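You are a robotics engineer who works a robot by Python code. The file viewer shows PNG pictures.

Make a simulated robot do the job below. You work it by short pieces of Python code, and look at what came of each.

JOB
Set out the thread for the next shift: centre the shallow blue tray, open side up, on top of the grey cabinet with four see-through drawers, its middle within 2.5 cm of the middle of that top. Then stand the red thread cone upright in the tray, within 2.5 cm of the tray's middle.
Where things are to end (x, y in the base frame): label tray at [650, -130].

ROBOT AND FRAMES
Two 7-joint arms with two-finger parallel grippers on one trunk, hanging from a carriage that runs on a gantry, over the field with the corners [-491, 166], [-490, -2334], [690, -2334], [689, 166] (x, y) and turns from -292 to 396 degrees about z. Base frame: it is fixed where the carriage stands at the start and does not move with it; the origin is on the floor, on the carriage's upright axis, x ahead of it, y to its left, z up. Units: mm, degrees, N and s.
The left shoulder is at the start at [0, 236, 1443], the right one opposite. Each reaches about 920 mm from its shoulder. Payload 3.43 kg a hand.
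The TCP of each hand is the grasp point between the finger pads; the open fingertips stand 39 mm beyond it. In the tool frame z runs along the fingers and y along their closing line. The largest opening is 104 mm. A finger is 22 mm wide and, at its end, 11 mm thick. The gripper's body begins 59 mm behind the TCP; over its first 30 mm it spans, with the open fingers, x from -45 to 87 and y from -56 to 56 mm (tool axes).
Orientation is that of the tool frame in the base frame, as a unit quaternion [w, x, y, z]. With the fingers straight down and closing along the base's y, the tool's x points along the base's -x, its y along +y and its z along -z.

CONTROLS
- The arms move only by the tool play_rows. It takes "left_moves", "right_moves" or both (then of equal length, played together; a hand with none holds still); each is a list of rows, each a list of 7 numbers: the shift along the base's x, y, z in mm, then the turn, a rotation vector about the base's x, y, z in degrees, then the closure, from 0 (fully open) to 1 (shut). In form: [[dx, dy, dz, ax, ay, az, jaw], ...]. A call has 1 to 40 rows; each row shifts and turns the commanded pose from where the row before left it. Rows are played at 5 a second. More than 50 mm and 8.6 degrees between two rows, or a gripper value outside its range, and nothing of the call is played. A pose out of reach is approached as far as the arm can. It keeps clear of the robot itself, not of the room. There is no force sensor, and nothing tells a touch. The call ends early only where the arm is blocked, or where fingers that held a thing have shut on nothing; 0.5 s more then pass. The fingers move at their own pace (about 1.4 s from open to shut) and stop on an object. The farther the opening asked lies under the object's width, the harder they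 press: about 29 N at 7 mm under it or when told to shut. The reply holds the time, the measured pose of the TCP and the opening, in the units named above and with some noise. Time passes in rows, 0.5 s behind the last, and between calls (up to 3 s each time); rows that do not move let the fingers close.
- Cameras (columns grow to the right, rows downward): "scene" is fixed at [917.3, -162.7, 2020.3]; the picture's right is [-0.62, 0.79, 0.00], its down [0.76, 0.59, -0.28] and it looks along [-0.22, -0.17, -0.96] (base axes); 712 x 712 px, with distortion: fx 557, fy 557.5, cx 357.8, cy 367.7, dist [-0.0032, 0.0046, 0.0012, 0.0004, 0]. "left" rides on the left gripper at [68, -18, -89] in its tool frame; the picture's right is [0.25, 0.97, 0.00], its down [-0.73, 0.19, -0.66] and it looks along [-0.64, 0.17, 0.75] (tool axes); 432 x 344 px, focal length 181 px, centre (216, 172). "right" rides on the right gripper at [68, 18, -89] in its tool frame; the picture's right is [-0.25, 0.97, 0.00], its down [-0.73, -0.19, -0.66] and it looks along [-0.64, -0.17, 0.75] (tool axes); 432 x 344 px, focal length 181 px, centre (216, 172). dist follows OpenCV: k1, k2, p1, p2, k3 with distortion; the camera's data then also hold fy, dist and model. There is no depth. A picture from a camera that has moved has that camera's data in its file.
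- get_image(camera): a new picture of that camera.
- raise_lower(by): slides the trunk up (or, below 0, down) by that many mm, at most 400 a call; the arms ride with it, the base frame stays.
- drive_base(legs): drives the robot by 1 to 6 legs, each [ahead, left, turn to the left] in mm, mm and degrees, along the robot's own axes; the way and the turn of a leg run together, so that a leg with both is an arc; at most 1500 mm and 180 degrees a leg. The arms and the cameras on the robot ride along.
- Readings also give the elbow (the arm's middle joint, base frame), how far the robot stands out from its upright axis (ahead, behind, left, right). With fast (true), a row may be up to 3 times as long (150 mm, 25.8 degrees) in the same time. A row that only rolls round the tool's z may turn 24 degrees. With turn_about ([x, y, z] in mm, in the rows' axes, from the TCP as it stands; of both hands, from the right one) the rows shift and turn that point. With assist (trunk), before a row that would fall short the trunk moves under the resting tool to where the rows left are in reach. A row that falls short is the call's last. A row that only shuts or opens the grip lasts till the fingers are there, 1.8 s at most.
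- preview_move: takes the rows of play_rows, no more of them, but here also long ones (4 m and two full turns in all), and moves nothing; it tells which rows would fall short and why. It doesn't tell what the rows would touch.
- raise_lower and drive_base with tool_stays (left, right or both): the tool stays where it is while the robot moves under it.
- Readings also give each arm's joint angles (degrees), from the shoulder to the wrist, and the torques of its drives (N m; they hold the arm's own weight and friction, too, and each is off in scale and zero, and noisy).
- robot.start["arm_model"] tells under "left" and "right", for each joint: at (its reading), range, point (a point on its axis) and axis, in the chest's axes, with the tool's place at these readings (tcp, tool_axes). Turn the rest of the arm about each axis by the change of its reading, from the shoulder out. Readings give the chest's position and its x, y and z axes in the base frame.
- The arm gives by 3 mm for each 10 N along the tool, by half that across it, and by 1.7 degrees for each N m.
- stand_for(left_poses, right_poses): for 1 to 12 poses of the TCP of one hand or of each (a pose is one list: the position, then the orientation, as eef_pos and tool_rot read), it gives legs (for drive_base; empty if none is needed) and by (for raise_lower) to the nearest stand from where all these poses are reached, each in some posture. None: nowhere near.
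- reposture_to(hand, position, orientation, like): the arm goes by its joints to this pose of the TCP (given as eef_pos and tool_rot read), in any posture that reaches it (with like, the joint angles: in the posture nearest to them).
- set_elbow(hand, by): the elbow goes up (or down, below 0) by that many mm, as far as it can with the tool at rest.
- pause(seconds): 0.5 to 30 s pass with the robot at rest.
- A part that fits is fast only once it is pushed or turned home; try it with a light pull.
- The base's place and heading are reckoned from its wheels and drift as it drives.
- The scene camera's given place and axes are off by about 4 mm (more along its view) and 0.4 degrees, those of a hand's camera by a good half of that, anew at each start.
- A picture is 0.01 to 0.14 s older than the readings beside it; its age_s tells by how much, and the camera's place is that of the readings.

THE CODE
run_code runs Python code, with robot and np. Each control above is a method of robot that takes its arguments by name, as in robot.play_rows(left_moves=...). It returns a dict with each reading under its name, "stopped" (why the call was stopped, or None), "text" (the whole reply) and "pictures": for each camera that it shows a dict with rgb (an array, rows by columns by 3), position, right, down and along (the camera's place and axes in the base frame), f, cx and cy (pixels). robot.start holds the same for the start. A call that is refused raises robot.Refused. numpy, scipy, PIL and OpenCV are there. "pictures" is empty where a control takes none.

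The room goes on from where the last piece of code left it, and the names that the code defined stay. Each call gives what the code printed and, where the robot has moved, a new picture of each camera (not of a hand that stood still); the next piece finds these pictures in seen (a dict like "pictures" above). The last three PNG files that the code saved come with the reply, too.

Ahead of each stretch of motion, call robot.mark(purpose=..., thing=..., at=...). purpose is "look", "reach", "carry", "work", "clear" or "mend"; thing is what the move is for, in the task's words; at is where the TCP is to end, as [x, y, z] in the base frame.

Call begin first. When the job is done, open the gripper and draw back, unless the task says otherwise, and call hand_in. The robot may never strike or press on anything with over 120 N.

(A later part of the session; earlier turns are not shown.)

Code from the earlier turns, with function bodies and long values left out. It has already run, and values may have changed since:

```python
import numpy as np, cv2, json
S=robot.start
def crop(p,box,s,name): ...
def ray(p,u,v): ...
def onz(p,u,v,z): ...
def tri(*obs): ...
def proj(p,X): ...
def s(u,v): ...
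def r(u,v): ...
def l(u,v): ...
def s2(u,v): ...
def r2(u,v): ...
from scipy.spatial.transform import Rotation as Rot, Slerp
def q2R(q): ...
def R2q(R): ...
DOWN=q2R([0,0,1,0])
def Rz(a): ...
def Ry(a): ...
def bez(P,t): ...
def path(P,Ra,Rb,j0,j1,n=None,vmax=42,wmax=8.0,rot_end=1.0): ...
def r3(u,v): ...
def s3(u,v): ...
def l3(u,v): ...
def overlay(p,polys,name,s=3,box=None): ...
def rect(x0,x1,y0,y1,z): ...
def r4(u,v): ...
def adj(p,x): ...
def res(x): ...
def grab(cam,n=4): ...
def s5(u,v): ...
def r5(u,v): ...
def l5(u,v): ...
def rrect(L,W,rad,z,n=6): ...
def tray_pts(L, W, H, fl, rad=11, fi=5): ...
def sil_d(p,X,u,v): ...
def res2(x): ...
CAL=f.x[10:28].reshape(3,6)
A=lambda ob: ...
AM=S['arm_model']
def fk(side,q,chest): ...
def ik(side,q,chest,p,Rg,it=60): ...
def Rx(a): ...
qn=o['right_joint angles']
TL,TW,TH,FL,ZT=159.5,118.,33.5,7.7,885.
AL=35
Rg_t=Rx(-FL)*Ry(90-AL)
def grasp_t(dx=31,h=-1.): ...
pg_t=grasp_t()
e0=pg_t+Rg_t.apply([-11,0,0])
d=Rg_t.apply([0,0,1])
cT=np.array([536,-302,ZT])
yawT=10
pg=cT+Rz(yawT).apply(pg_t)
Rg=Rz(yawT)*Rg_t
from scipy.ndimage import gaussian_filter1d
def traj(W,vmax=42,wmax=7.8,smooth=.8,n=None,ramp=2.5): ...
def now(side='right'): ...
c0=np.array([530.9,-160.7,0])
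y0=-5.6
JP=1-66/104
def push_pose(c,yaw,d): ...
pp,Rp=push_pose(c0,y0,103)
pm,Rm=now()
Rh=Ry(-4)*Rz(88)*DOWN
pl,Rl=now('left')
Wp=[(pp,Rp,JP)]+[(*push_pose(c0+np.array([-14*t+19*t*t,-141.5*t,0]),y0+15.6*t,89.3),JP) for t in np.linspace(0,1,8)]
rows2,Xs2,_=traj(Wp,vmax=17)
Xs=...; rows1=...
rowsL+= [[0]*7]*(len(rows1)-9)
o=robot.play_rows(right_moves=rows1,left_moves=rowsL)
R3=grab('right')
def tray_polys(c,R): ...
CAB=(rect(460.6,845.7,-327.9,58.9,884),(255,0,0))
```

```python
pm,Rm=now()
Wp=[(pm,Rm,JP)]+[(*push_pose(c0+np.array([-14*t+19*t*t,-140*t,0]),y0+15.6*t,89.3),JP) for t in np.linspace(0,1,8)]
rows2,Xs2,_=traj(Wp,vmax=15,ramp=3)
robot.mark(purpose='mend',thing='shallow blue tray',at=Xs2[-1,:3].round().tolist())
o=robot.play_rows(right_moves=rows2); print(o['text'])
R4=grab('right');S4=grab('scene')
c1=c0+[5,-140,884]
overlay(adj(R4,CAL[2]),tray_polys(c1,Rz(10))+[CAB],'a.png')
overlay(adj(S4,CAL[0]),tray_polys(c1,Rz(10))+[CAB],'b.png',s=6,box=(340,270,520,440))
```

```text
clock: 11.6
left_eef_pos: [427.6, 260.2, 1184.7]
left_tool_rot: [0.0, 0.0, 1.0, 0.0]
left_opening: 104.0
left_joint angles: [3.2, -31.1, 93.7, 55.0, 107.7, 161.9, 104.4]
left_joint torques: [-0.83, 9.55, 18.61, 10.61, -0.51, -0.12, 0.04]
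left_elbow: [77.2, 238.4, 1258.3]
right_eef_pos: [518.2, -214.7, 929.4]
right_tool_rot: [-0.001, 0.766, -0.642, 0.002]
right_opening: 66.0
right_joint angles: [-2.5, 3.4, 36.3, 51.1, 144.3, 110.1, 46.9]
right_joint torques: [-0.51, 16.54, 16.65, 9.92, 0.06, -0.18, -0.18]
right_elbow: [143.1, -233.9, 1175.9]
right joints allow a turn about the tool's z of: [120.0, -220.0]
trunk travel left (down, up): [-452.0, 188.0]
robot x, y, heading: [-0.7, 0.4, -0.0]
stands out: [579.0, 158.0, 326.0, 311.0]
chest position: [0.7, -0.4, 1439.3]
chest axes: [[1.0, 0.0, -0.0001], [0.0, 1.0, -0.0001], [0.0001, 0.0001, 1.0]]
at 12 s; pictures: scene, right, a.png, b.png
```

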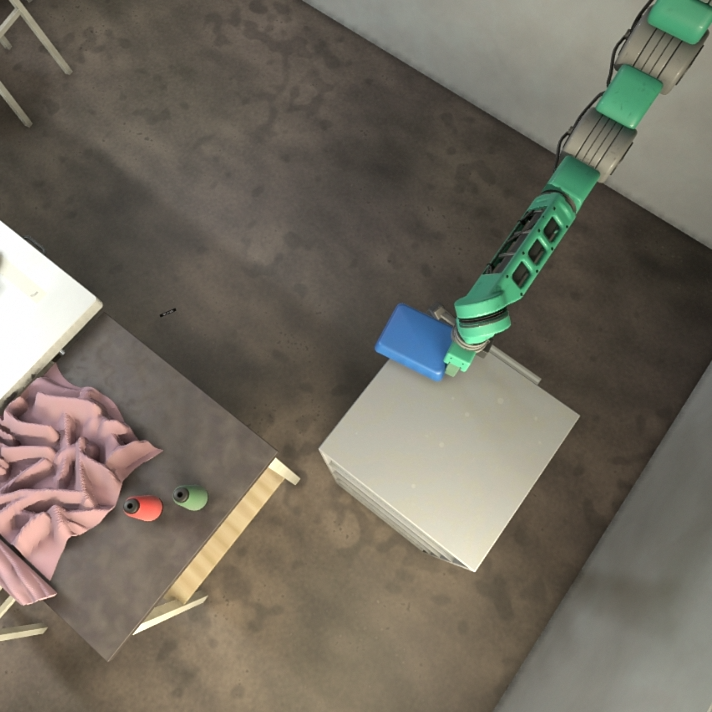

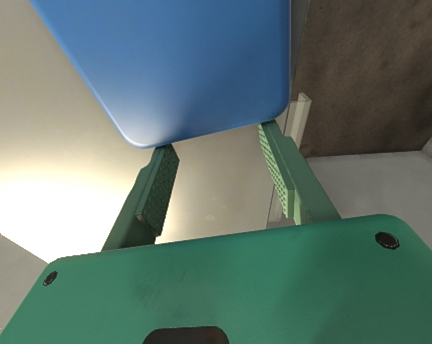

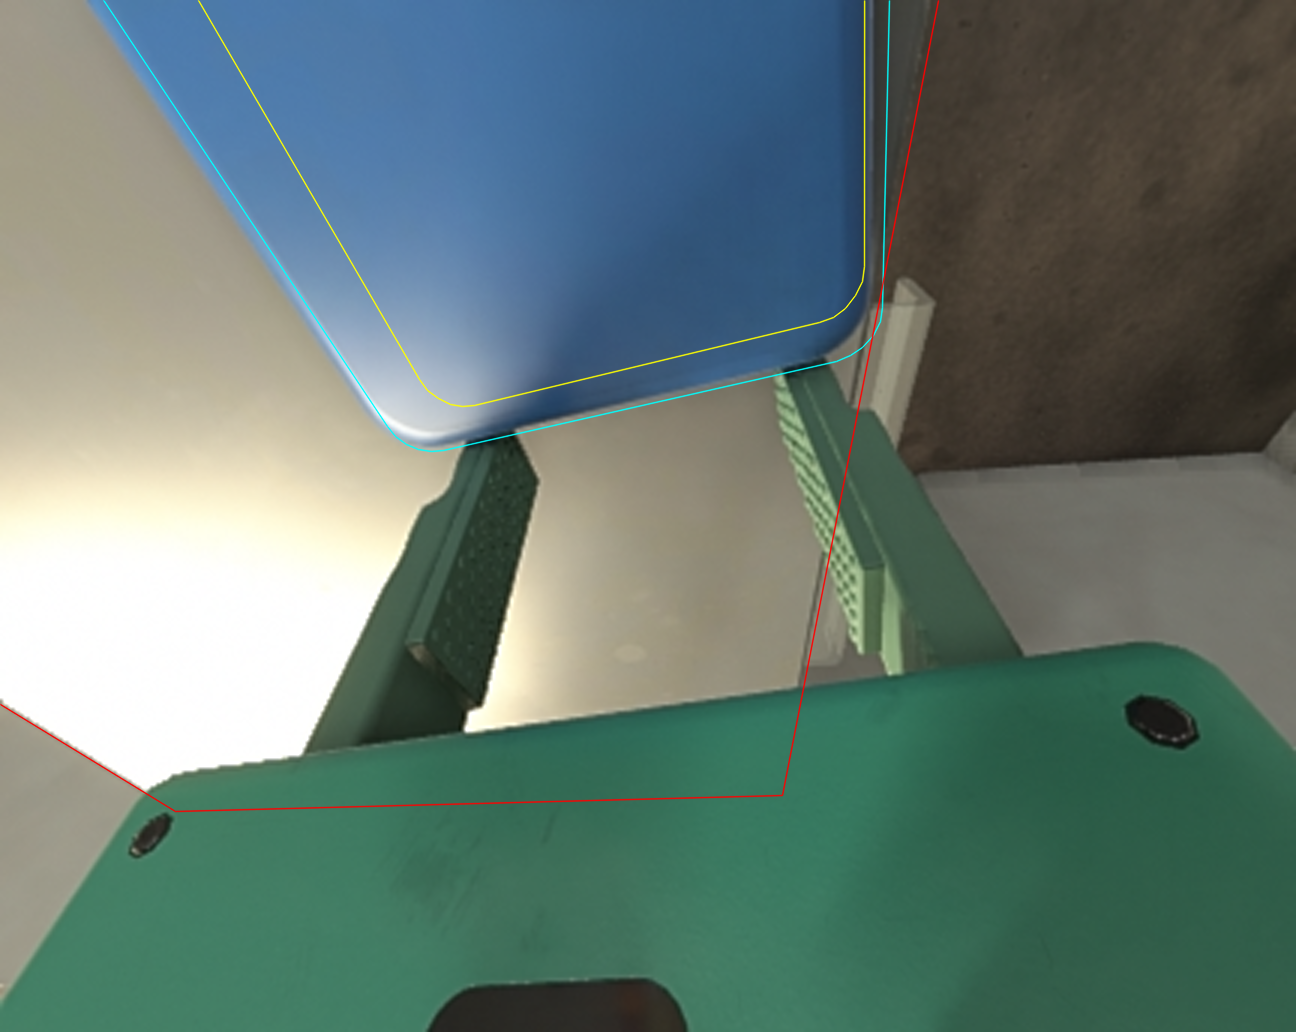

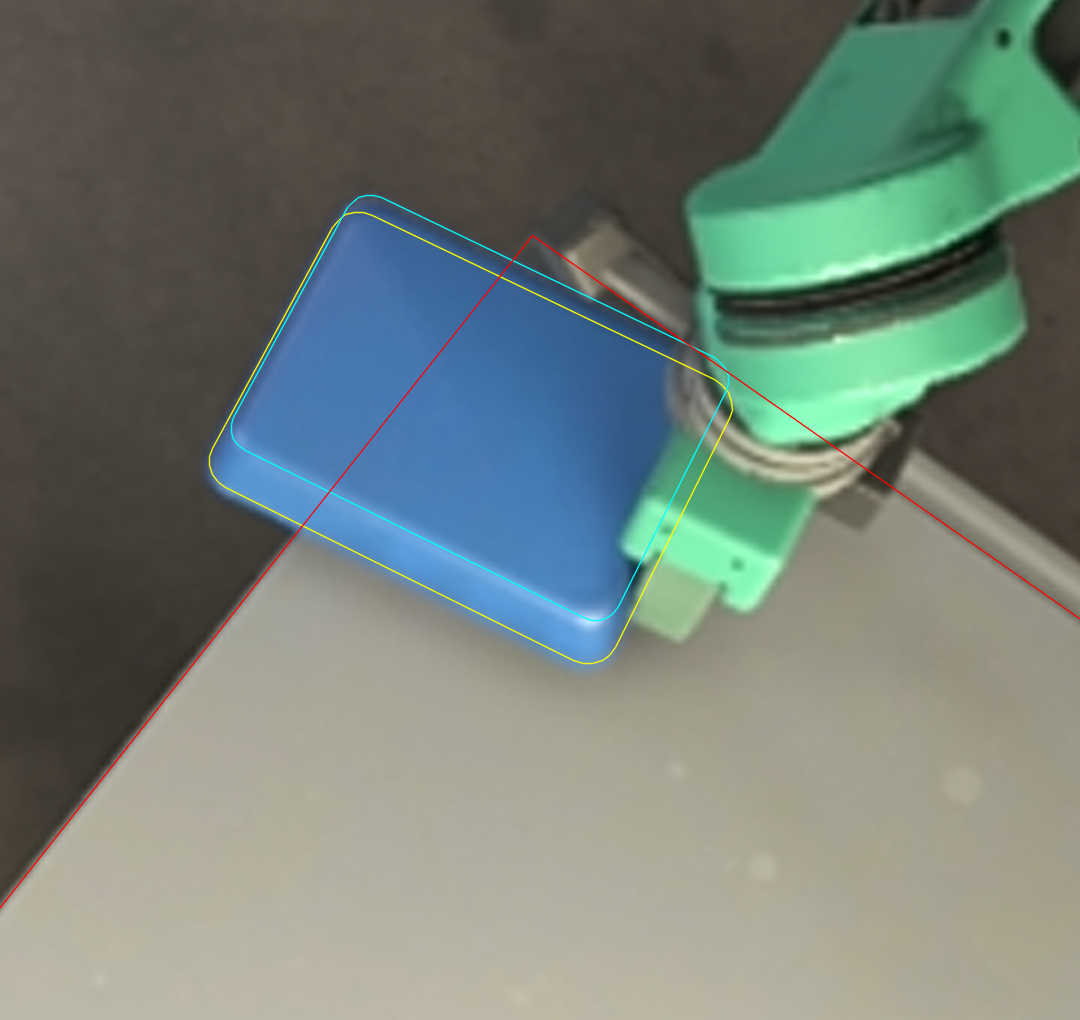

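```python
def boxpts(x0,x1,y0,y1,z0,z1,n=4): return np.array(np.meshgrid(np.linspace(x0,x1,n),np.linspace(y0,y1,n),np.linspace(z0,z1,n))).reshape(3,-1).T
def hand_pts(op):
    t=20+op*.182
    return {'fing':np.vstack([boxpts(-11,11,op/2,op/2+15,-59,t,6),boxpts(-11,11,-op/2-15,-op/2,-59,t,6)]),
            'body':np.vstack([boxpts(-27,27,-57,57,-135,-59,6),boxpts(-58,0,-20,20,-135,-75)]),'cam':boxpts(30,92,-5,42,-125,-70)}
def dbox(X,lo,hi):
    d=np.maximum(np.array(lo)-X,X-np.array(hi)); return np.linalg.norm(np.maximum(d,0),axis=1)+np.minimum(d.max(1),0)
def dcab(X): return np.minimum(dbox(X,[460,-328,0],[846,59,885]),dbox(X,[436,-227,0],[461,-42,873]))
def clear(p,R,op,q,ch,tray=None):
    H={k:R.apply(v)+p for k,v in hand_pts(op).items()}
    _,_,pts,_=fk('right',q,ch); arm=np.linspace(pts[4],pts[5],8)
    d=lambda X: dcab(X) if tray is None else np.minimum(dcab(X),dbox(tray[1].inv().apply(X-tray[0]),[-59,-80,0],[59,80,34]))
    return [round(float(d(v).min())) for v in H.values()]+[round(float(d(arm).min()-70))]
cT=np.array([539,-301,885.]); RT=Rz(10)
pg=cT+RT.apply(pg_t); Rg=RT*Rg_t
ppre=pg-100*Rg.apply([0,0,1]); DZ=180
pm,Rm=now(); ch=np.array(o['chest position']); qn=np.array(o['right_joint angles'])
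pa=pm+[-6,6,52]
qa,e=ik('right',qn,ch,pa,Rm); qb,e2=ik('right',[35,-20,40,30,-64,92,0],ch,ppre+[0,0,DZ],Rg); print(qa.round(),qb.round(),e,e2,ppre)
print('geodesic',np.degrees((Rg*Rm.inv()).magnitude()),(Rg*Rm.inv()).as_rotvec(degrees=True))
JG=1-30/104
def sim(Xs,Rr,q,ch,tray=None,held=None):
    for x,R in zip(Xs,Rr):
        q,e=ik('right',q,ch,x[:3],R)
        print(x[:3].round(),q.round(),round(e,3),clear(x[:3],R,104*(1-x[3]),q,ch,tray), '' if held is None else round(float(dcab(R.apply(held)+x[:3]).min()),1))
W=[(pm,Rm,JP)]
for t in np.linspace(0,1,13):
    q=qa+(qb-qa)*t; q[5]-=35*np.sin(np.pi*t)
    x,R,_,_=fk('right',q,ch); W.append((bez([pa,[450,-300,1010],ppre+[0,0,DZ]],t),R,JP+(JG-JP)*t))
W[-1]=(ppre+[0,0,DZ],Rg,JG)
rows3,Xs,Rr=traj(W,vmax=35,wmax=8.3,smooth=.5); print(len(rows3))
sim(Xs,Rr,qn,ch,(cT,RT))
print(robot.preview_move(right_moves=rows3)['text'])
```

```text
[ -3.  -1.  43.  56. 139. 120.  42.] [ 38.  -9.  33.  28. -75. 107.  -4.] 9.138705078972281e-05 1.2454614242094535e-06 [ 445.73534134 -405.04627186  827.15953878]
geodesic 136.75239594003713 [104.19265917 -78.25347856 -41.49097087]
32
[ 518. -215.  929.] [ -2.   3.  36.  51. 144. 110.  47.] 0.0 [-3, 69, 80, 155] 
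[ 517. -214.  936.] [ -3.   2.  37.  52. 144. 112.  46.] 0.0 [-2, 76, 87, 161] 
[ 515. -212.  957.] [ -3.   1.  40.  54. 141. 116.  44.] 0.0 [6, 97, 108, 179] 
[ 510. -212.  982.] [ -5.  -2.  44.  56. 133. 120.  42.] 0.0 [32, 122, 135, 201] 
[ 506. -218.  984.] [ -8.  -3.  45.  55. 125. 120.  42.] 0.0 [33, 123, 140, 203] 
[ 503. -223.  986.] [-11.  -4.  46.  55. 117. 120.  42.] 0.0 [31, 121, 142, 202] 
[ 500. -228.  987.] [-13.  -4.  46.  53. 109. 120.  42.] 0.0 [31, 115, 143, 200] 
[ 497. -233.  988.] [-15.  -4.  46.  50. 101. 121.  40.] 0.0 [31, 108, 143, 196] 
[ 494. -239.  990.] [-17.  -4.  46.  47.  94. 122.  39.] 0.0 [32, 100, 141, 186] 
[ 491. -244.  991.] [-19.  -3.  45.  44.  87. 123.  37.] 0.0 [32, 90, 137, 167] 
[ 488. -250.  992.] [-20.  -2.  44.  40.  80. 124.  34.] 0.0 [32, 80, 133, 146] 
[ 485. -255.  994.] [-21.  -0.  43.  37.  73. 124.  32.] 0.0 [33, 68, 127, 124] 
[ 482. -260.  995.] [-21.   1.  42.  33.  66. 126.  29.] 0.0 [35, 56, 120, 102] 
[ 480. -266.  996.] [-22.   2.  41.  29.  60. 127.  25.] 0.0 [36, 44, 112, 79] 
[ 477. -272.  997.] [-21.   3.  40.  26.  54. 128.  22.] 0.0 [38, 31, 104, 57] 
[ 475. -277.  998.] [-21.   5.  38.  22.  48. 129.  18.] 0.0 [38, 19, 95, 37] 
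[ 472. -283.  999.] [-20.   6.  37.  19.  42. 129.  14.] 0.0 [32, 10, 85, 19] 
[ 470. -289. 1000.] [-20.   6.  35.  16.  36. 130.  10.] 0.0 [28, 8, 75, 4] 
[ 467. -295. 1001.] [-18.   7.  34.  14.  30. 131.   5.] 0.0 [27, 6, 65, -7] 
[ 465. -302. 1002.] [-17.   7.  33.  12.  24. 131.   1.] 0.0 [26, 0, 53, -17] 
[ 463. -308. 1003.] [-15.   6.  32.  11.  18. 131.  -4.] 0.0 [25, -5, 40, -21] 
[ 461. -315. 1003.] [-13.   5.  32.  10.  12. 130.  -8.] 0.0 [28, 4, 27, -17] 
[ 459. -322. 1004.] [-10.   4.  32.  10.   6. 129. -12.] 0.0 [35, 14, 9, -8] 
[ 457. -329. 1005.] [ -7.   2.  32.  10.  -1. 127. -15.] 0.0 [43, 22, -6, 4] 
[ 455. -337. 1006.] [ -3.  -1.  33.  10.  -7. 124. -18.] 0.0 [52, 30, -12, 17] 
[ 453. -345. 1006.] [  2.  -3.  35.  11. -15. 121. -19.] 0.0 [60, 43, -9, 32] 
[ 451. -354. 1007.] [  7.  -6.  36.  12. -23. 117. -20.] 0.0 [68, 54, -4, 54] 
[ 450. -363. 1007.] [ 13.  -8.  38.  13. -32. 114. -19.] 0.0 [76, 60, 1, 81] 
[ 448. -373. 1007.] [ 20. -10.  39.  14. -42. 111. -17.] 0.0 [80, 63, 8, 93] 
[ 447. -384. 1007.] [ 27. -11.  40.  16. -54. 109. -14.] 0.0 [83, 70, 14, 111] 
[ 446. -396. 1007.] [ 33. -11.  40.  17. -67. 109. -10.] 0.0 [86, 79, 36, 133] 
[ 446. -403. 1007.] [ 37. -10.  40.  18. -74. 109.  -8.] 0.0 [87, 85, 52, 147] 
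[ 446. -405. 1007.] [ 38.  -9.  40.  18. -77. 110.  -7.] 0.0 [87, 87, 55, 152] 
every row is in reach
at 12 s; pictures: scene
```

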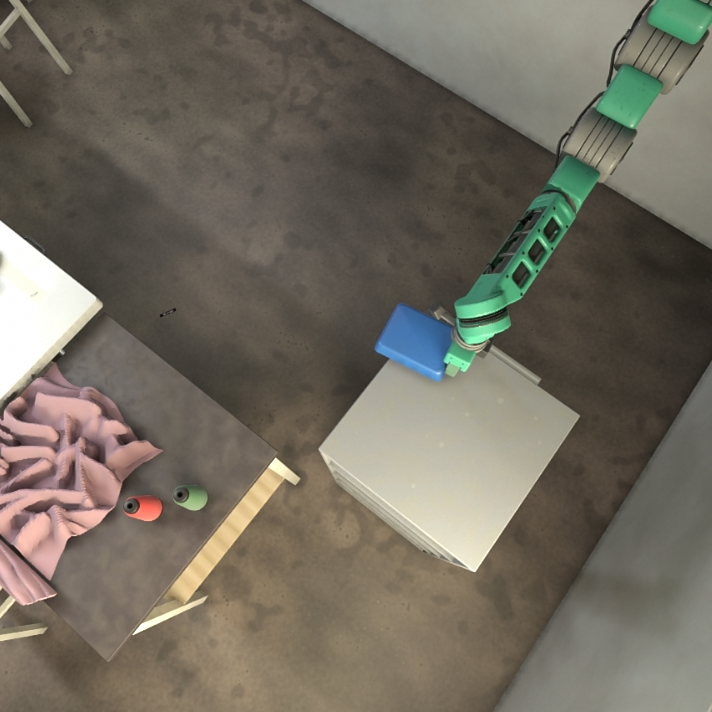

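```python
def evalp(Xs,Rr,q,ch,tray,skip=3,held=None):
    cl=[];dq=[];er=[];Q=[]
    for x,R in zip(Xs,Rr):
        q2,e=ik('right',q,ch,x[:3],R,it=25); dq.append(np.abs(q2-q).max()); q=q2; er.append(e);Q.append(q)
        cl.append(min(clear(x[:3],R,104*(1-x[3]),q,ch,tray)))
    return min(cl[skip:]),round(max(dq),1),round(max(er),3),np.abs(np.array(Q)[:,4]).max().round(),np.array(Q)[:,5].min().round(),q.round()
def swing(az,mid):
    sl=Slerp([0,1],Rot.concatenate([Rm,Rg]))
    W=[(pm,Rm,JP)]+[(bez([pa,mid,ppre+[0,0,DZ]],t),Rz(az*np.sin(np.pi*t))*sl(t),JP+(JG-JP)*t) for t in np.linspace(0,1,13)]
    return traj(W,vmax=35,wmax=8.3,smooth=.5)
for az in (-45,-55,-65,-75):
    for mid in ([430,-380,1020],[400,-440,1030]):
        rows3,Xs,Rr=swing(az,mid); print(az,mid,len(rows3),evalp(Xs,Rr,qn,ch,(cT,RT)))
```

```text
-45 [430, -380, 1020] 24 (29, np.float64(19.5), np.float64(2.053), np.float64(164.0), np.float64(32.0), array([ 81., -15., -14., 109., 164., 125.,  32.]))
-45 [400, -440, 1030] 24 (29, np.float64(15.3), np.float64(2.051), np.float64(164.0), np.float64(42.0), array([ 81., -15., -14., 109., 164., 125.,  32.]))
-55 [430, -380, 1020] 26 (29, np.float64(75.3), np.float64(1.867), np.float64(164.0), np.float64(-164.0), array([  38.,   35.,  -14.,   15.,  164., -164.,  172.]))
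-55 [400, -440, 1030] 26 (29, np.float64(32.7), np.float64(2.059), np.float64(164.0), np.float64(18.0), array([ 81., -15., -13., 109., 164., 125.,  32.]))
-65 [430, -380, 1020] 27 (29, np.float64(91.7), np.float64(2.374), np.float64(162.0), np.float64(5.0), array([ 38.,  11., -19.,  65., -73., 100.,   3.]))
-65 [400, -440, 1030] 27 (29, np.float64(83.5), np.float64(1.805), np.float64(164.0), np.float64(-164.0), array([  38.,   41.,  -17.,    9.,  163., -164.,  168.]))
-75 [430, -380, 1020] 29 (29, np.float64(160.4), np.float64(2.678), np.float64(158.0), np.float64(22.0), array([ 38.,  11., -18.,  65., -73., 100.,   3.]))
-75 [400, -440, 1030] 29 (29, np.float64(117.2), np.float64(2.32), np.float64(159.0), np.float64(14.0), array([ 38.,  11., -18.,  65., -73., 100.,   3.]))
at 12 s; pictures: none, as the robot has not moved
```

```python
def swing(off,mid):
    sl=Slerp([0,1],Rot.concatenate([Rm,Rg]))
    W=[(pm,Rm,JP)]+[(bez([pa,mid,ppre+[0,0,DZ]],t),Rot.from_rotvec(np.array(off)*np.sin(np.pi*t),degrees=True)*sl(t),JP+(JG-JP)*t) for t in np.linspace(0,1,13)]
    return traj(W,vmax=35,wmax=8.3,smooth=.5)
for off in ([-40,0,-30],[-50,0,-35],[-60,0,-30],[-60,0,-45],[-70,0,-25]):
    for mid in ([430,-400,1020],[440,-470,1040]):
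        rows3,Xs,Rr=swing(off,mid); print(off,mid,len(rows3),*evalp(Xs,Rr,qn,ch,(cT,RT)))
```

```text
[-40, 0, -30] [430, -400, 1020] 25 30 16.6 2.048 164.0 40.0 [ 80. -14. -14. 109. 164. 125.  32.]
[-40, 0, -30] [440, -470, 1040] 25 30 13.1 2.048 164.0 47.0 [ 81. -14. -14. 109. 164. 125.  32.]
[-50, 0, -35] [430, -400, 1020] 26 30 28.7 2.048 164.0 26.0 [ 80. -14. -14. 108. 164. 125.  32.]
[-50, 0, -35] [440, -470, 1040] 26 31 20.0 2.048 164.0 33.0 [ 81. -14. -14. 109. 164. 125.  32.]
[-60, 0, -30] [430, -400, 1020] 27 30 24.8 2.047 164.0 29.0 [ 80. -14. -14. 108. 164. 125.  32.]
[-60, 0, -30] [440, -470, 1040] 27 31 20.1 2.048 164.0 35.0 [ 80. -14. -14. 109. 164. 125.  32.]
[-60, 0, -45] [430, -400, 1020] 29 30 76.3 1.767 164.0 -164.0 [  39.   26.  -10.   26.  164. -164.  172.]
[-60, 0, -45] [440, -470, 1040] 29 31 69.8 1.829 164.0 -164.0 [  38.   32.  -13.   18.  164. -164.  172.]
[-70, 0, -25] [430, -400, 1020] 28 30 23.0 2.047 164.0 31.0 [ 80. -14. -14. 108. 164. 125.  32.]
[-70, 0, -25] [440, -470, 1040] 28 31 20.7 2.047 164.0 36.0 [ 80. -14. -14. 108. 164. 125.  32.]
at 12 s; pictures: none, as the robot has not moved
```

```python
rv=(Rg*Rm.inv()).as_rotvec(degrees=True); rvl=rv*(1-360/np.linalg.norm(rv))
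def swing(off,mids):
    W=[(pm,Rm,JP)]+[(bez([pa,*mids,ppre+[0,0,DZ]],t),Rot.from_rotvec(np.array(off)*np.sin(np.pi*t),degrees=True)*Rot.from_rotvec(rvl*t,degrees=True)*Rm,JP+(JG-JP)*t) for t in np.linspace(0,1,17)]
    return traj(W,vmax=35,wmax=8.5,smooth=.5,ramp=2)
for off in ([0,0,0],[0,0,-12],[0,0,12]):
    for mids in ([[420,-400,1020]],[[400,-380,1030],[410,-440,1020]],[[430,-400,1020],[420,-470,1010]]):
        rows3,Xs,Rr=swing(off,mids); print(off,mids,len(rows3),*evalp(Xs,Rr,qn,ch,(cT,RT),skip=4))
```

```text
[0, 0, 0] [[420, -400, 1020]] 30 -60 56.2 3.587 164.0 110.0 [  36.  124.  -26.    2. -164.  164. -172.]
[0, 0, 0] [[400, -380, 1030], [410, -440, 1020]] 30 -41 10.3 0.0 144.0 110.0 [ 38.  -8.  47.   7. -79. 114. -12.]
[0, 0, 0] [[430, -400, 1020], [420, -470, 1010]] 30 -53 9.9 0.0 144.0 106.0 [ 38.  -8.  31.  30. -75. 106.  -3.]
[0, 0, -12] [[420, -400, 1020]] 30 -67 68.4 2.432 164.0 110.0 [  36.   39.  -16.   10. -164.  164. -172.]
[0, 0, -12] [[400, -380, 1030], [410, -440, 1020]] 30 -63 65.2 2.422 164.0 110.0 [  36.   39.  -16.   11. -164.  164. -172.]
[0, 0, -12] [[430, -400, 1020], [420, -470, 1010]] 30 -65 98.2 3.589 164.0 110.0 [  38.  124.  -26.    2. -164.  164. -172.]
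[0, 0, 12] [[420, -400, 1020]] 30 -37 10.2 0.0 144.0 109.0 [ 38.  -9.  40.  19. -77. 109.  -7.]
[0, 0, 12] [[400, -380, 1030], [410, -440, 1020]] 30 -14 10.3 0.0 144.0 108.0 [ 38.  -9.  37.  23. -76. 108.  -6.]
[0, 0, 12] [[430, -400, 1020], [420, -470, 1010]] 30 -26 10.8 0.0 144.0 106.0 [ 38.  -8.  30.  31. -75. 106.  -3.]
at 12 s; pictures: none, as the robot has not moved
```

```python
pb=ppre+[0,0,DZ]; wa=pa-Rm.apply([0,0,150]); wb=pb-Rg.apply([0,0,150])
def swing(k,bulge):
    W=[(pm,Rm,JP)]
    for t in np.linspace(0,1,17):
        q=qa+(qb-qa)*t; q[5]-=k*np.sin(np.pi*t)
        R=fk('right',q,ch)[1]; W.append((bez([wa,(wa+wb)/2+bulge,wb],t)+R.apply([0,0,150]),R,JP+(JG-JP)*t))
    W[-1]=(pb,Rg,JG)
    return traj(W,vmax=38,wmax=8.5,smooth=.5,ramp=2)
for k in (35,50):
    for b in ([0,0,0],[-30,0,30],[-60,30,50]):
        rows3,Xs,Rr=swing(k,b); print(k,b,len(rows3),np.linalg.norm(np.diff(Xs[:,:3],axis=0),axis=1).sum().round(),*evalp(Xs,Rr,qn,ch,(cT,RT),skip=3))
rows3,Xs,Rr=swing(50,[-60,30,50]); sim(Xs,Rr,qn,ch,(cT,RT))
print(robot.preview_move(right_moves=rows3)['text'])
```

```text
35 [0, 0, 0] 31 439.0 23 12.7 0.0 144.0 89.0 [ 38.  -6.  23.  38. -74. 104.  -1.]
35 [-30, 0, 30] 31 459.0 26 12.8 0.0 144.0 86.0 [ 38.  -6.  23.  38. -74. 104.  -1.]
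35 [-60, 30, 50] 31 460.0 28 13.1 0.0 144.0 86.0 [ 38.  -7.  24.  37. -74. 104.  -1.]
50 [0, 0, 0] 32 405.0 22 14.1 0.0 144.0 72.0 [ 38.  -5.  19.  42. -74. 103.   0.]
50 [-30, 0, 30] 32 419.0 28 14.0 0.0 144.0 70.0 [ 38.  -5.  19.  42. -74. 103.   0.]
50 [-60, 30, 50] 32 416.0 30 14.4 0.0 144.0 70.0 [ 38.  -5.  20.  41. -74. 103.  -0.]
[ 518. -215.  929.] [ -2.   3.  36.  51. 144. 110.  47.] 0.0 [-3, 69, 80, 155] 
[ 517. -214.  939.] [ -3.   2.  38.  52. 143. 112.  46.] 0.0 [-1, 79, 90, 163] 
[ 514. -212.  967.] [ -3.  -0.  42.  55. 140. 117.  43.] 0.0 [16, 107, 118, 187] 
[ 509. -233.  982.] [ -4.  -4.  45.  57. 132. 119.  40.] 0.0 [30, 120, 136, 199] 
[ 506. -258.  983.] [ -4.  -6.  45.  58. 125. 116.  39.] 0.0 [30, 114, 140, 196] 
[ 502. -281.  987.] [ -5.  -8.  46.  59. 118. 114.  38.] 0.0 [33, 109, 144, 192] 
[ 498. -304.  993.] [ -5. -10.  47.  60. 112. 112.  36.] 0.0 [38, 106, 149, 187] 
[ 494. -324. 1001.] [ -6. -12.  47.  60. 105. 109.  35.] 0.0 [45, 101, 154, 180] 
[ 490. -342. 1011.] [ -6. -14.  47.  60.  99. 107.  33.] 0.0 [54, 98, 159, 172] 
[ 486. -359. 1021.] [ -6. -16.  48.  61.  93. 105.  31.] 0.0 [63, 96, 164, 162] 
[ 482. -373. 1032.] [ -6. -17.  48.  61.  87. 103.  28.] 0.0 [73, 98, 169, 152] 
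[ 479. -385. 1043.] [ -6. -19.  48.  61.  82. 100.  26.] 0.0 [84, 99, 173, 143] 
[ 476. -396. 1054.] [ -5. -20.  48.  61.  77.  98.  24.] 0.0 [96, 99, 175, 133] 
[ 473. -404. 1064.] [ -5. -22.  48.  61.  71.  95.  21.] 0.0 [108, 99, 177, 123] 
[ 471. -410. 1074.] [ -4. -23.  47.  61.  66.  92.  19.] 0.0 [117, 101, 178, 114] 
[ 469. -415. 1082.] [ -4. -24.  47.  61.  62.  90.  16.] 0.0 [124, 104, 177, 106] 
[ 467. -419. 1090.] [ -3. -26.  47.  61.  57.  87.  14.] 0.0 [128, 109, 172, 99] 
[ 466. -422. 1095.] [ -1. -27.  47.  61.  52.  84.  11.] 0.0 [132, 110, 166, 93] 
[ 465. -424. 1100.] [ -0. -28.  46.  61.  48.  82.   9.] 0.0 [135, 106, 159, 89] 
[ 463. -426. 1103.] [  1. -29.  46.  61.  43.  79.   6.] 0.0 [135, 101, 151, 87] 
[ 462. -427. 1105.] [  3. -29.  46.  60.  38.  77.   4.] 0.0 [136, 99, 136, 86] 
[ 462. -428. 1105.] [  5. -30.  45.  60.  32.  74.   2.] 0.0 [136, 100, 118, 86] 
[ 461. -428. 1105.] [  7. -30.  44.  60.  26.  73.   1.] 0.0 [137, 103, 100, 88] 
[ 460. -428. 1103.] [  9. -30.  43.  59.  19.  71.  -0.] 0.0 [138, 108, 84, 91] 
[ 459. -428. 1099.] [ 12. -30.  42.  58.  12.  70.  -1.] 0.0 [139, 112, 71, 95] 
[ 459. -427. 1094.] [ 14. -29.  40.  57.   3.  70.  -1.] 0.0 [139, 116, 63, 98] 
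[ 458. -425. 1087.] [ 18. -27.  38.  56.  -7.  71.  -0.] 0.0 [139, 120, 59, 99] 
[ 457. -422. 1078.] [ 21. -25.  36.  55. -18.  73.   1.] 0.0 [136, 119, 54, 103] 
[ 456. -418. 1066.] [ 25. -22.  33.  52. -31.  78.   2.] 0.0 [128, 110, 46, 110] 
[ 454. -413. 1050.] [ 30. -18.  29.  50. -45.  84.   3.] 0.0 [116, 98, 37, 121] 
[ 451. -409. 1030.] [ 34. -13.  25.  46. -59.  93.   2.] 0.0 [103, 88, 43, 135] 
[ 447. -406. 1013.] [ 37.  -7.  21.  42. -70. 101.   1.] 0.0 [91, 87, 52, 148] 
[ 446. -405. 1007.] [ 38.  -5.  20.  41. -74. 103.  -0.] 0.0 [87, 87, 55, 152] 
every row is in reach
at 12 s; pictures: scene
```

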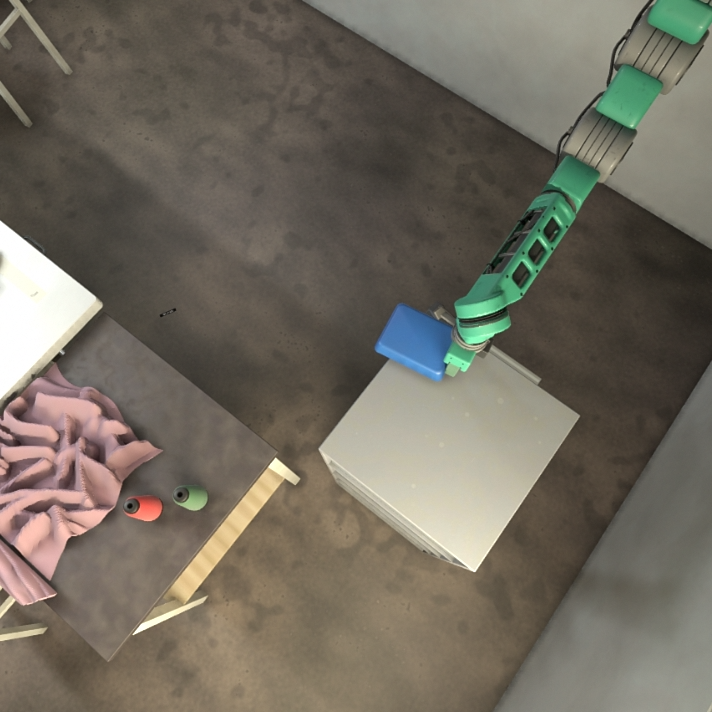

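```python
rows3[0][1]+=2; rows3[1][1]+=2; rows3[3][1]-=2; rows3[4][1]-=2
robot.mark(purpose='mend',thing='shallow blue tray',at=ppre.round().tolist())
o=robot.play_rows(right_moves=rows3); print(o['text'])
S5=grab('scene');R5=grab('right')
overlay(adj(S5,CAL[0]),tray_polys(cT-[0,0,1],RT)+[CAB],'b.png',s=5,box=(320,220,520,420))
overlay(adj(R5,CAL[2]),tray_polys(cT-[0,0,1],RT)+[CAB],'a.png')
print(np.degrees((now()[1]*Rg.inv()).magnitude()))
```

```text
clock: 18.8
left_eef_pos: [427.7, 260.2, 1184.8]
left_tool_rot: [0.0, 0.0, 1.0, 0.0]
left_opening: 104.0
left_joint angles: [3.2, -30.9, 92.5, 55.9, 108.2, 161.4, 105.0]
left_joint torques: [-0.48, 9.49, 19.03, 10.46, -0.53, -0.07, 0.03]
left_elbow: [77.9, 241.7, 1259.8]
right_eef_pos: [447.1, -403.6, 1005.6]
right_tool_rot: [0.883, -0.099, 0.456, 0.049]
right_opening: 29.5
right_joint angles: [37.7, -3.6, 17.0, 41.3, -73.6, 103.3, -0.5]
right_joint torques: [-0.51, 9.47, 12.44, 8.65, 0.88, 0.66, -0.12]
right_elbow: [49.4, -276.4, 1132.2]
right joints allow a turn about the tool's z of: [180.0, -170.0]
trunk travel left (down, up): [-452.0, 188.0]
robot x, y, heading: [-0.7, 0.4, -0.0]
stands out: [485.0, 157.0, 326.0, 510.0]
chest position: [-0.2, -0.3, 1443.0]
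chest axes: [[1.0, 0.0, 0.0], [0.0, 1.0, 0.0], [0.0, 0.0, 1.0]]
0.43807720359479385
at 19 s; pictures: scene, right, b.png, a.png
```

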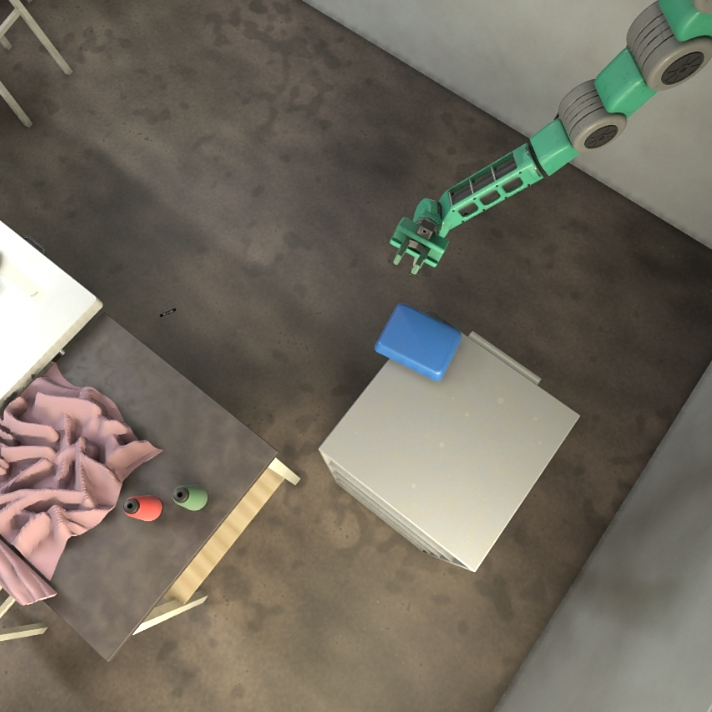

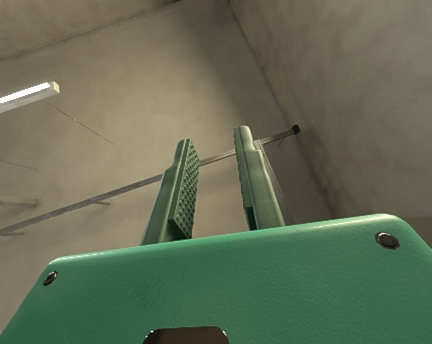

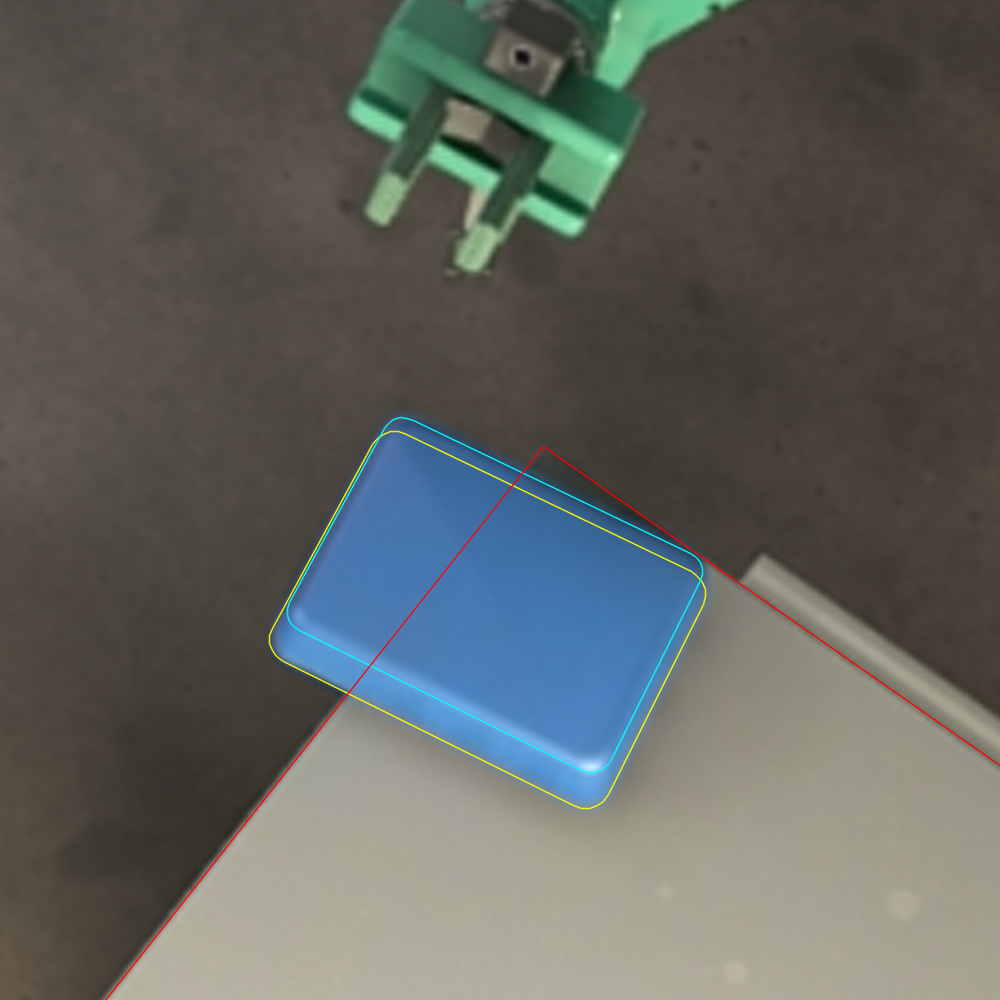

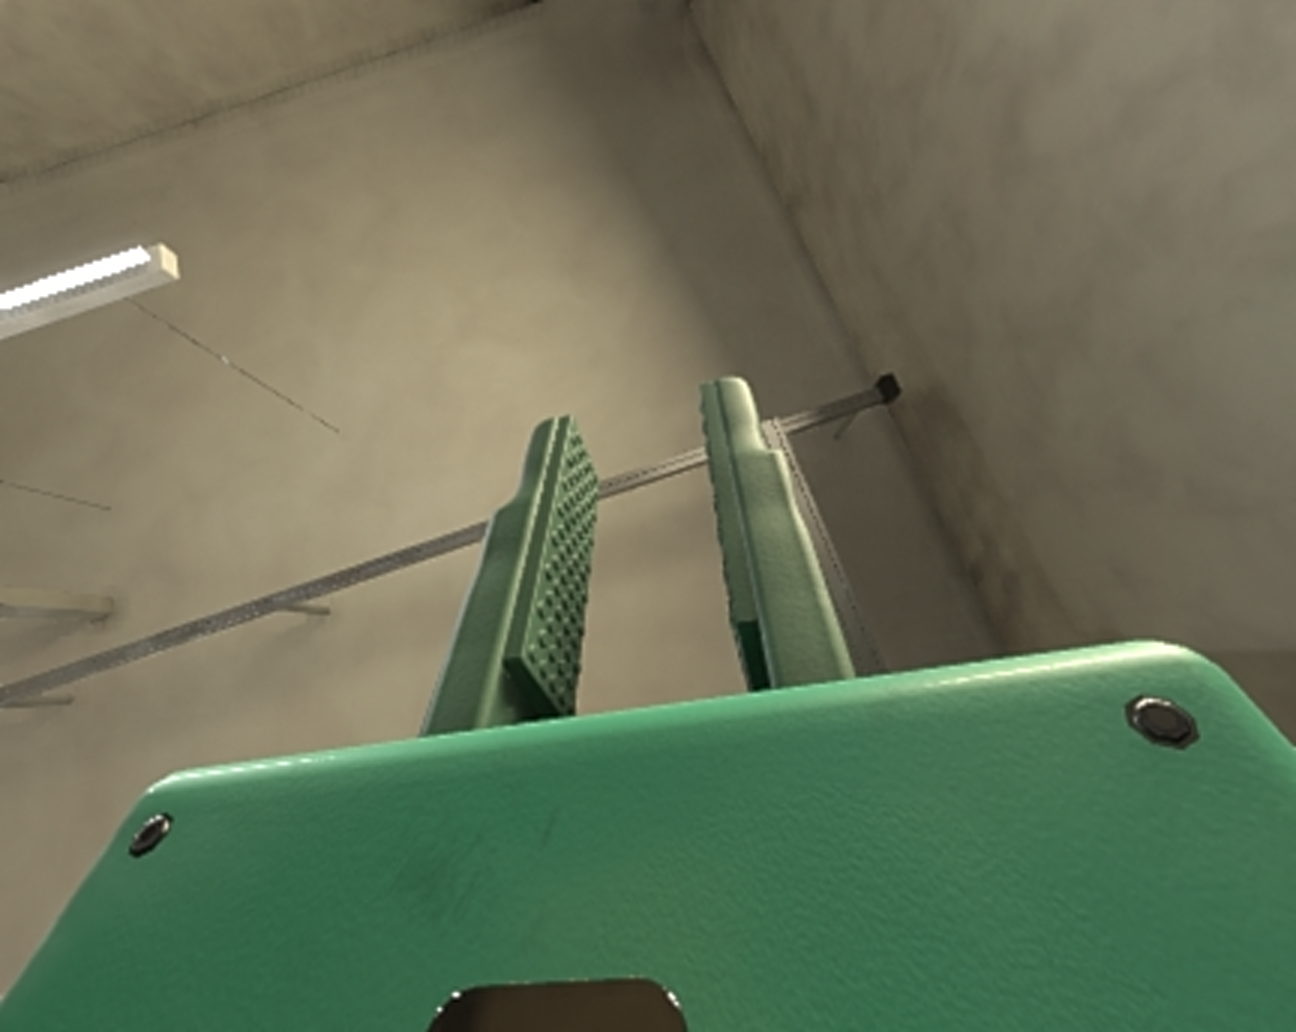

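```python
pm,Rm=now(); ch=np.array(o['chest position']); qn=np.array(o['right_joint angles'])
cl=min(min(clear(pm-[0,0,d],Rm,30,qn,ch-[0,0,d],(cT,RT))) for d in range(0,181,10)); print('clearance',cl)
assert cl>=12
o=robot.raise_lower(by=-180); print(o['text'])
R6=grab('right');S6=grab('scene')
overlay(adj(R6,CAL[2]),tray_polys(cT-[0,0,1],RT)+[CAB],'a.png')
```

```text
clearance 22
clock: 22.1
left_eef_pos: [428.9, 259.4, 1005.0]
left_tool_rot: [0.0, 0.0, 1.0, 0.0]
left_opening: 104.0
left_joint angles: [3.2, -30.7, 92.4, 55.9, 107.4, 162.2, 104.2]
left_joint torques: [-0.67, 9.98, 18.8, 10.96, -0.42, -0.11, 0.06]
left_elbow: [77.7, 240.7, 1077.2]
right_eef_pos: [448.2, -403.7, 825.6]
right_tool_rot: [0.884, -0.099, 0.455, 0.049]
right_opening: 29.5
right_joint angles: [37.7, -3.6, 16.9, 41.7, -73.5, 103.1, -0.3]
right_joint torques: [-0.74, 10.64, 11.58, 8.15, 0.78, 0.91, -0.25]
right_elbow: [49.0, -272.8, 951.7]
trunk travel left (down, up): [-272.0, 368.0]
robot x, y, heading: [-0.7, 0.4, -0.0]
stands out: [485.0, 156.0, 326.0, 510.0]
chest position: [0.4, 0.4, 1261.5]
chest axes: [[1.0, 0.0, 0.0001], [0.0, 1.0, -0.0001], [-0.0001, 0.0001, 1.0]]
at 22 s; pictures: scene, right, left, a.png
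```

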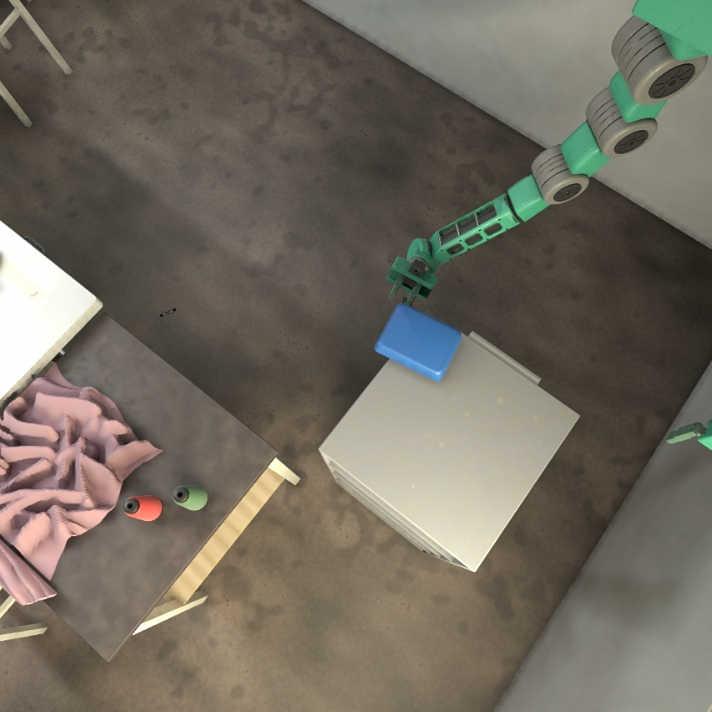

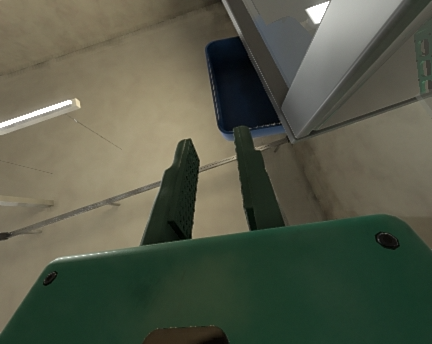

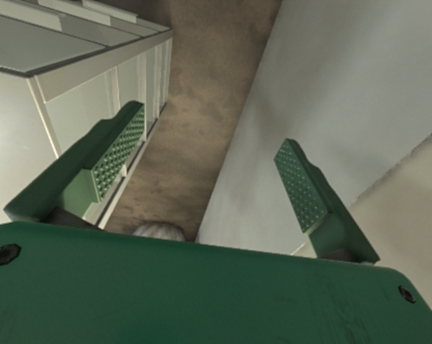

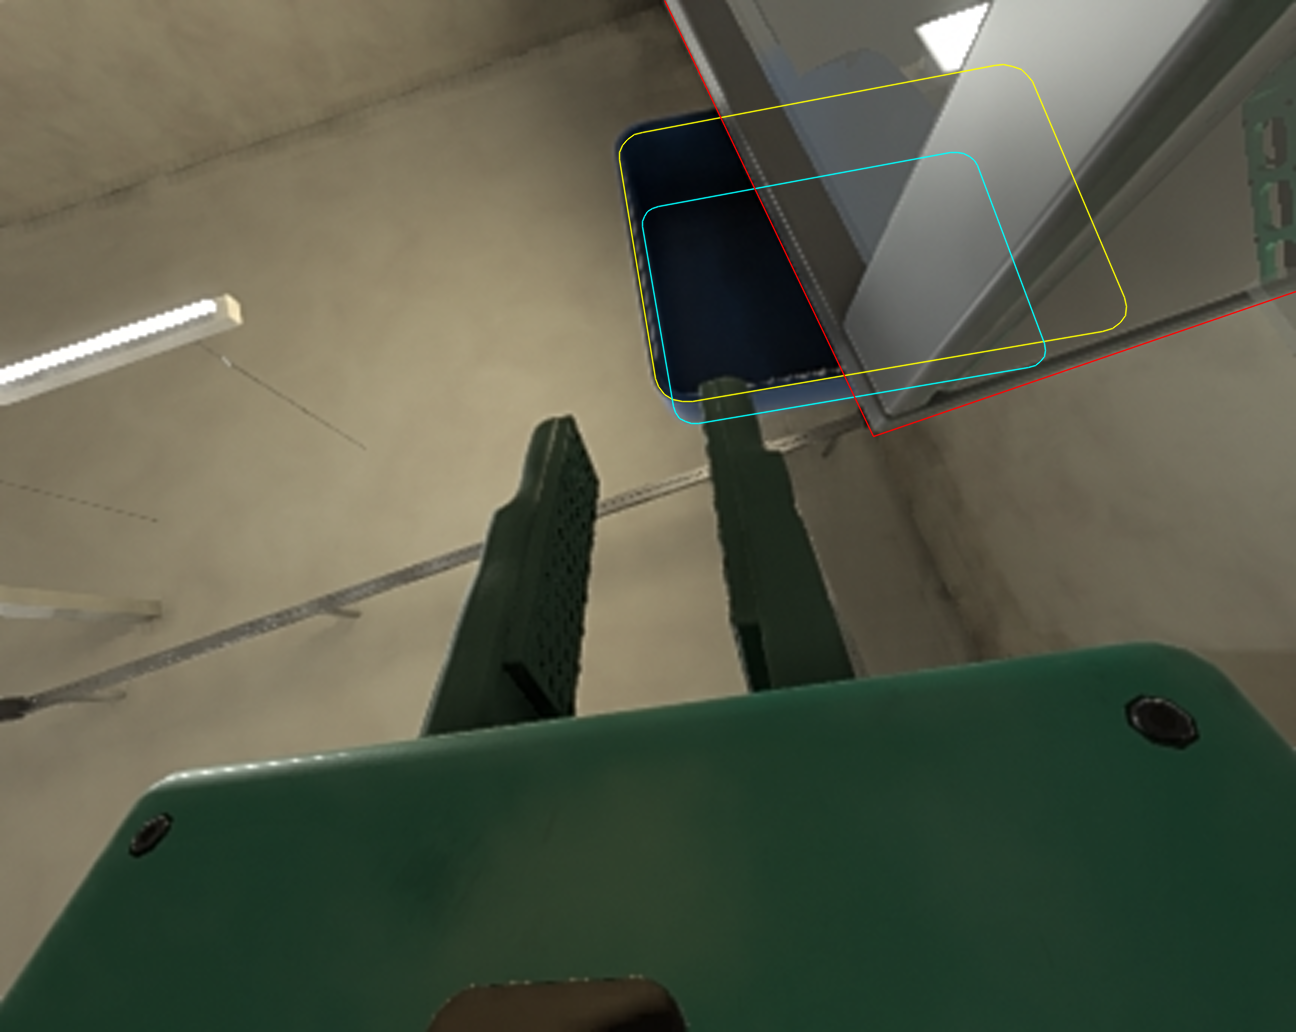

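```python
for k in (1,.5):
  p=adj(R6,CAL[2]*k)
  for z in (882,885):
    print(k,z,[RT.inv().apply(onz(p,u/3-.5,v/3-.5,z)-cT)[:2].round(1).tolist() for u,v in ((618,175),(650,370),(690,114),(800,383))], onz(p,873/3-.5,431/3-.5,z).round(1))
crop((np.clip((R6['rgb']/255.)**.5,0,1)*255).astype(np.uint8),(190,20,310,155),8,'a.png')
cT=np.array([540.5,-301.3,884.]); pg_t=grasp_t(33,0.); pg=cT+RT.apply(pg_t)
pm,Rm=now(); ch=np.array(o['chest position']); qn=np.array(o['right_joint angles'])
qg,e=ik('right',qn,ch,pg,Rg); print(pg,qg.round(),clear(pg,Rg,30,qg,ch))
held=Rg_t.inv().apply(np.vstack([boxpts(-59,59,-80,80,0,34,7)])-pg_t)
GOAL=np.array([651.5,-132.5]); yf=-5
Rf=Rz(yf)*Rx(180); pf=np.r_[GOAL,884+TH]+Rf.apply(pg_t); print(pf)
def flip(p_start):
    W=[(p_start,Rg,1)]
    for t in np.linspace(0,1,19):
        W.append((bez([p_start+[0,-2,22],p_start+[-25,-40,170],pf+[-60,-110,110],pf+[0,0,25]],t),Rz(10+(yf-10)*t)*Rx(180*t)*Rg_t,1))
    return traj(W,vmax=35,wmax=8.3,smooth=.5,ramp=2.5)
rows5,Xs,Rr=flip(pg); sim(Xs,Rr,qg,ch,None,held)
rows4,_,_=traj([(pm,Rm,JG),(pg-60*Rg.apply([0,0,1]),Rg,JG),(pg,Rg,JG)],vmax=20,smooth=.5)
print(len(rows4),len(rows5),robot.preview_move(right_moves=rows4+rows5)['text'])
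```

```text
1 882 [[38.3, -81.1], [-45.8, -81.1], [60.9, -49.4], [-60.0, -32.3]] [ 461.5 -328.1  882. ]
1 885 [[41.5, -81.0], [-44.1, -81.1], [64.5, -48.8], [-58.6, -31.5]] [ 462.3 -326.7  885. ]
0.5 882 [[36.4, -81.3], [-46.7, -81.4], [58.7, -50.0], [-60.8, -33.3]] [ 461.2 -329.4  882. ]
0.5 885 [[39.6, -81.3], [-45.0, -81.4], [62.3, -49.4], [-59.4, -32.5]] [ 462. -328.  885.]
[ 528.51769796 -383.07302084  884.        ] [ 28.  -2.  23.  43. -62.  88.   5.] [20, 12, 30, 74]
[632.43630587 -52.08247662 917.5       ]
[ 529. -383.  884.] [ 28.  -2.  23.  43. -62.  88.   5.] 0.0 [36, 12, 30, 74] -1.0
[ 528. -384.  891.] [ 29.  -4.  25.  44. -62.  86.   7.] 0.0 [37, 13, 30, 74] 6.0
[ 527. -386.  911.] [ 28.  -9.  29.  48. -58.  81.  12.] 0.0 [46, 12, 26, 72] 29.0
[ 525. -388.  932.] [ 26. -15.  34.  53. -50.  73.  20.] 0.0 [49, 5, 12, 66] 56.1
[ 524. -387.  948.] [ 24. -21.  38.  57. -42.  65.  25.] 0.0 [48, 4, -5, 58] 74.6
[ 524. -382.  962.] [ 21. -26.  42.  61. -32.  56.  28.] 0.0 [52, 18, -25, 52] 88.0
[ 524. -375.  974.] [ 17. -30.  45.  64. -20.  49.  29.] 0.0 [60, 26, -21, 48] 95.9
[ 526. -366.  984.] [ 13. -34.  48.  67.  -6.  42.  25.] 0.0 [63, 28, -14, 47] 102.5
[ 528. -354.  993.] [  8. -37.  51.  69.  11.  38.  18.] 0.0 [68, 19, -1, 43] 108.2
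[ 531. -340. 1000.] [  4. -40.  56.  70.  28.  37.   7.] 0.0 [77, 19, 21, 37] 113.5
[ 535. -324. 1005.] [ -1. -42.  61.  69.  44.  39.  -2.] 0.0 [86, 28, 43, 40] 118.5
[ 540. -306. 1009.] [ -5. -44.  66.  67.  57.  43. -10.] 0.0 [94, 38, 65, 50] 122.0
[ 545. -288. 1011.] [ -9. -44.  69.  65.  67.  48. -16.] 0.0 [101, 49, 87, 61] 124.1
[ 551. -268. 1011.] [-13. -43.  72.  64.  74.  53. -19.] 0.0 [107, 61, 108, 73] 123.3
[ 557. -247. 1011.] [-16. -41.  74.  62.  81.  58. -20.] 0.0 [110, 69, 124, 85] 117.8
[ 563. -226. 1008.] [-18. -38.  75.  59.  86.  62. -21.] 0.0 [105, 70, 131, 95] 111.1
[ 570. -204. 1005.] [-20. -35.  75.  57.  90.  66. -19.] 0.0 [99, 70, 136, 103] 103.4
[ 578. -183. 1000.] [-22. -31.  75.  55.  95.  70. -17.] 0.0 [93, 70, 141, 111] 94.8
[ 585. -161.  995.] [-23. -27.  75.  53.  99.  72. -14.] 0.0 [86, 70, 143, 117] 85.5
[ 593. -140.  988.] [-24. -23.  73.  51. 103.  73. -10.] 0.0 [78, 70, 144, 122] 75.5
[ 601. -120.  980.] [-25. -20.  72.  49. 108.  73.  -5.] 0.0 [70, 69, 143, 124] 65.2
[ 610. -100.  971.] [-25. -16.  70.  48. 113.  73.   0.] 0.0 [61, 68, 140, 123] 54.4
[618. -82. 962.] [-25. -13.  68.  47. 118.  71.   6.] 0.0 [52, 65, 135, 119] 43.4
[626. -65. 951.] [-25. -11.  65.  46. 123.  68.  12.] 0.0 [43, 57, 128, 113] 32.3
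[631. -55. 945.] [-25.  -9.  64.  45. 126.  66.  16.] 0.0 [37, 52, 123, 108] 25.7
[632. -52. 942.] [-25.  -9.  63.  45. 127.  65.  17.] 0.0 [35, 50, 121, 106] 23.5
8 25 every row is in reach
at 22 s; pictures: scene, a.png
```

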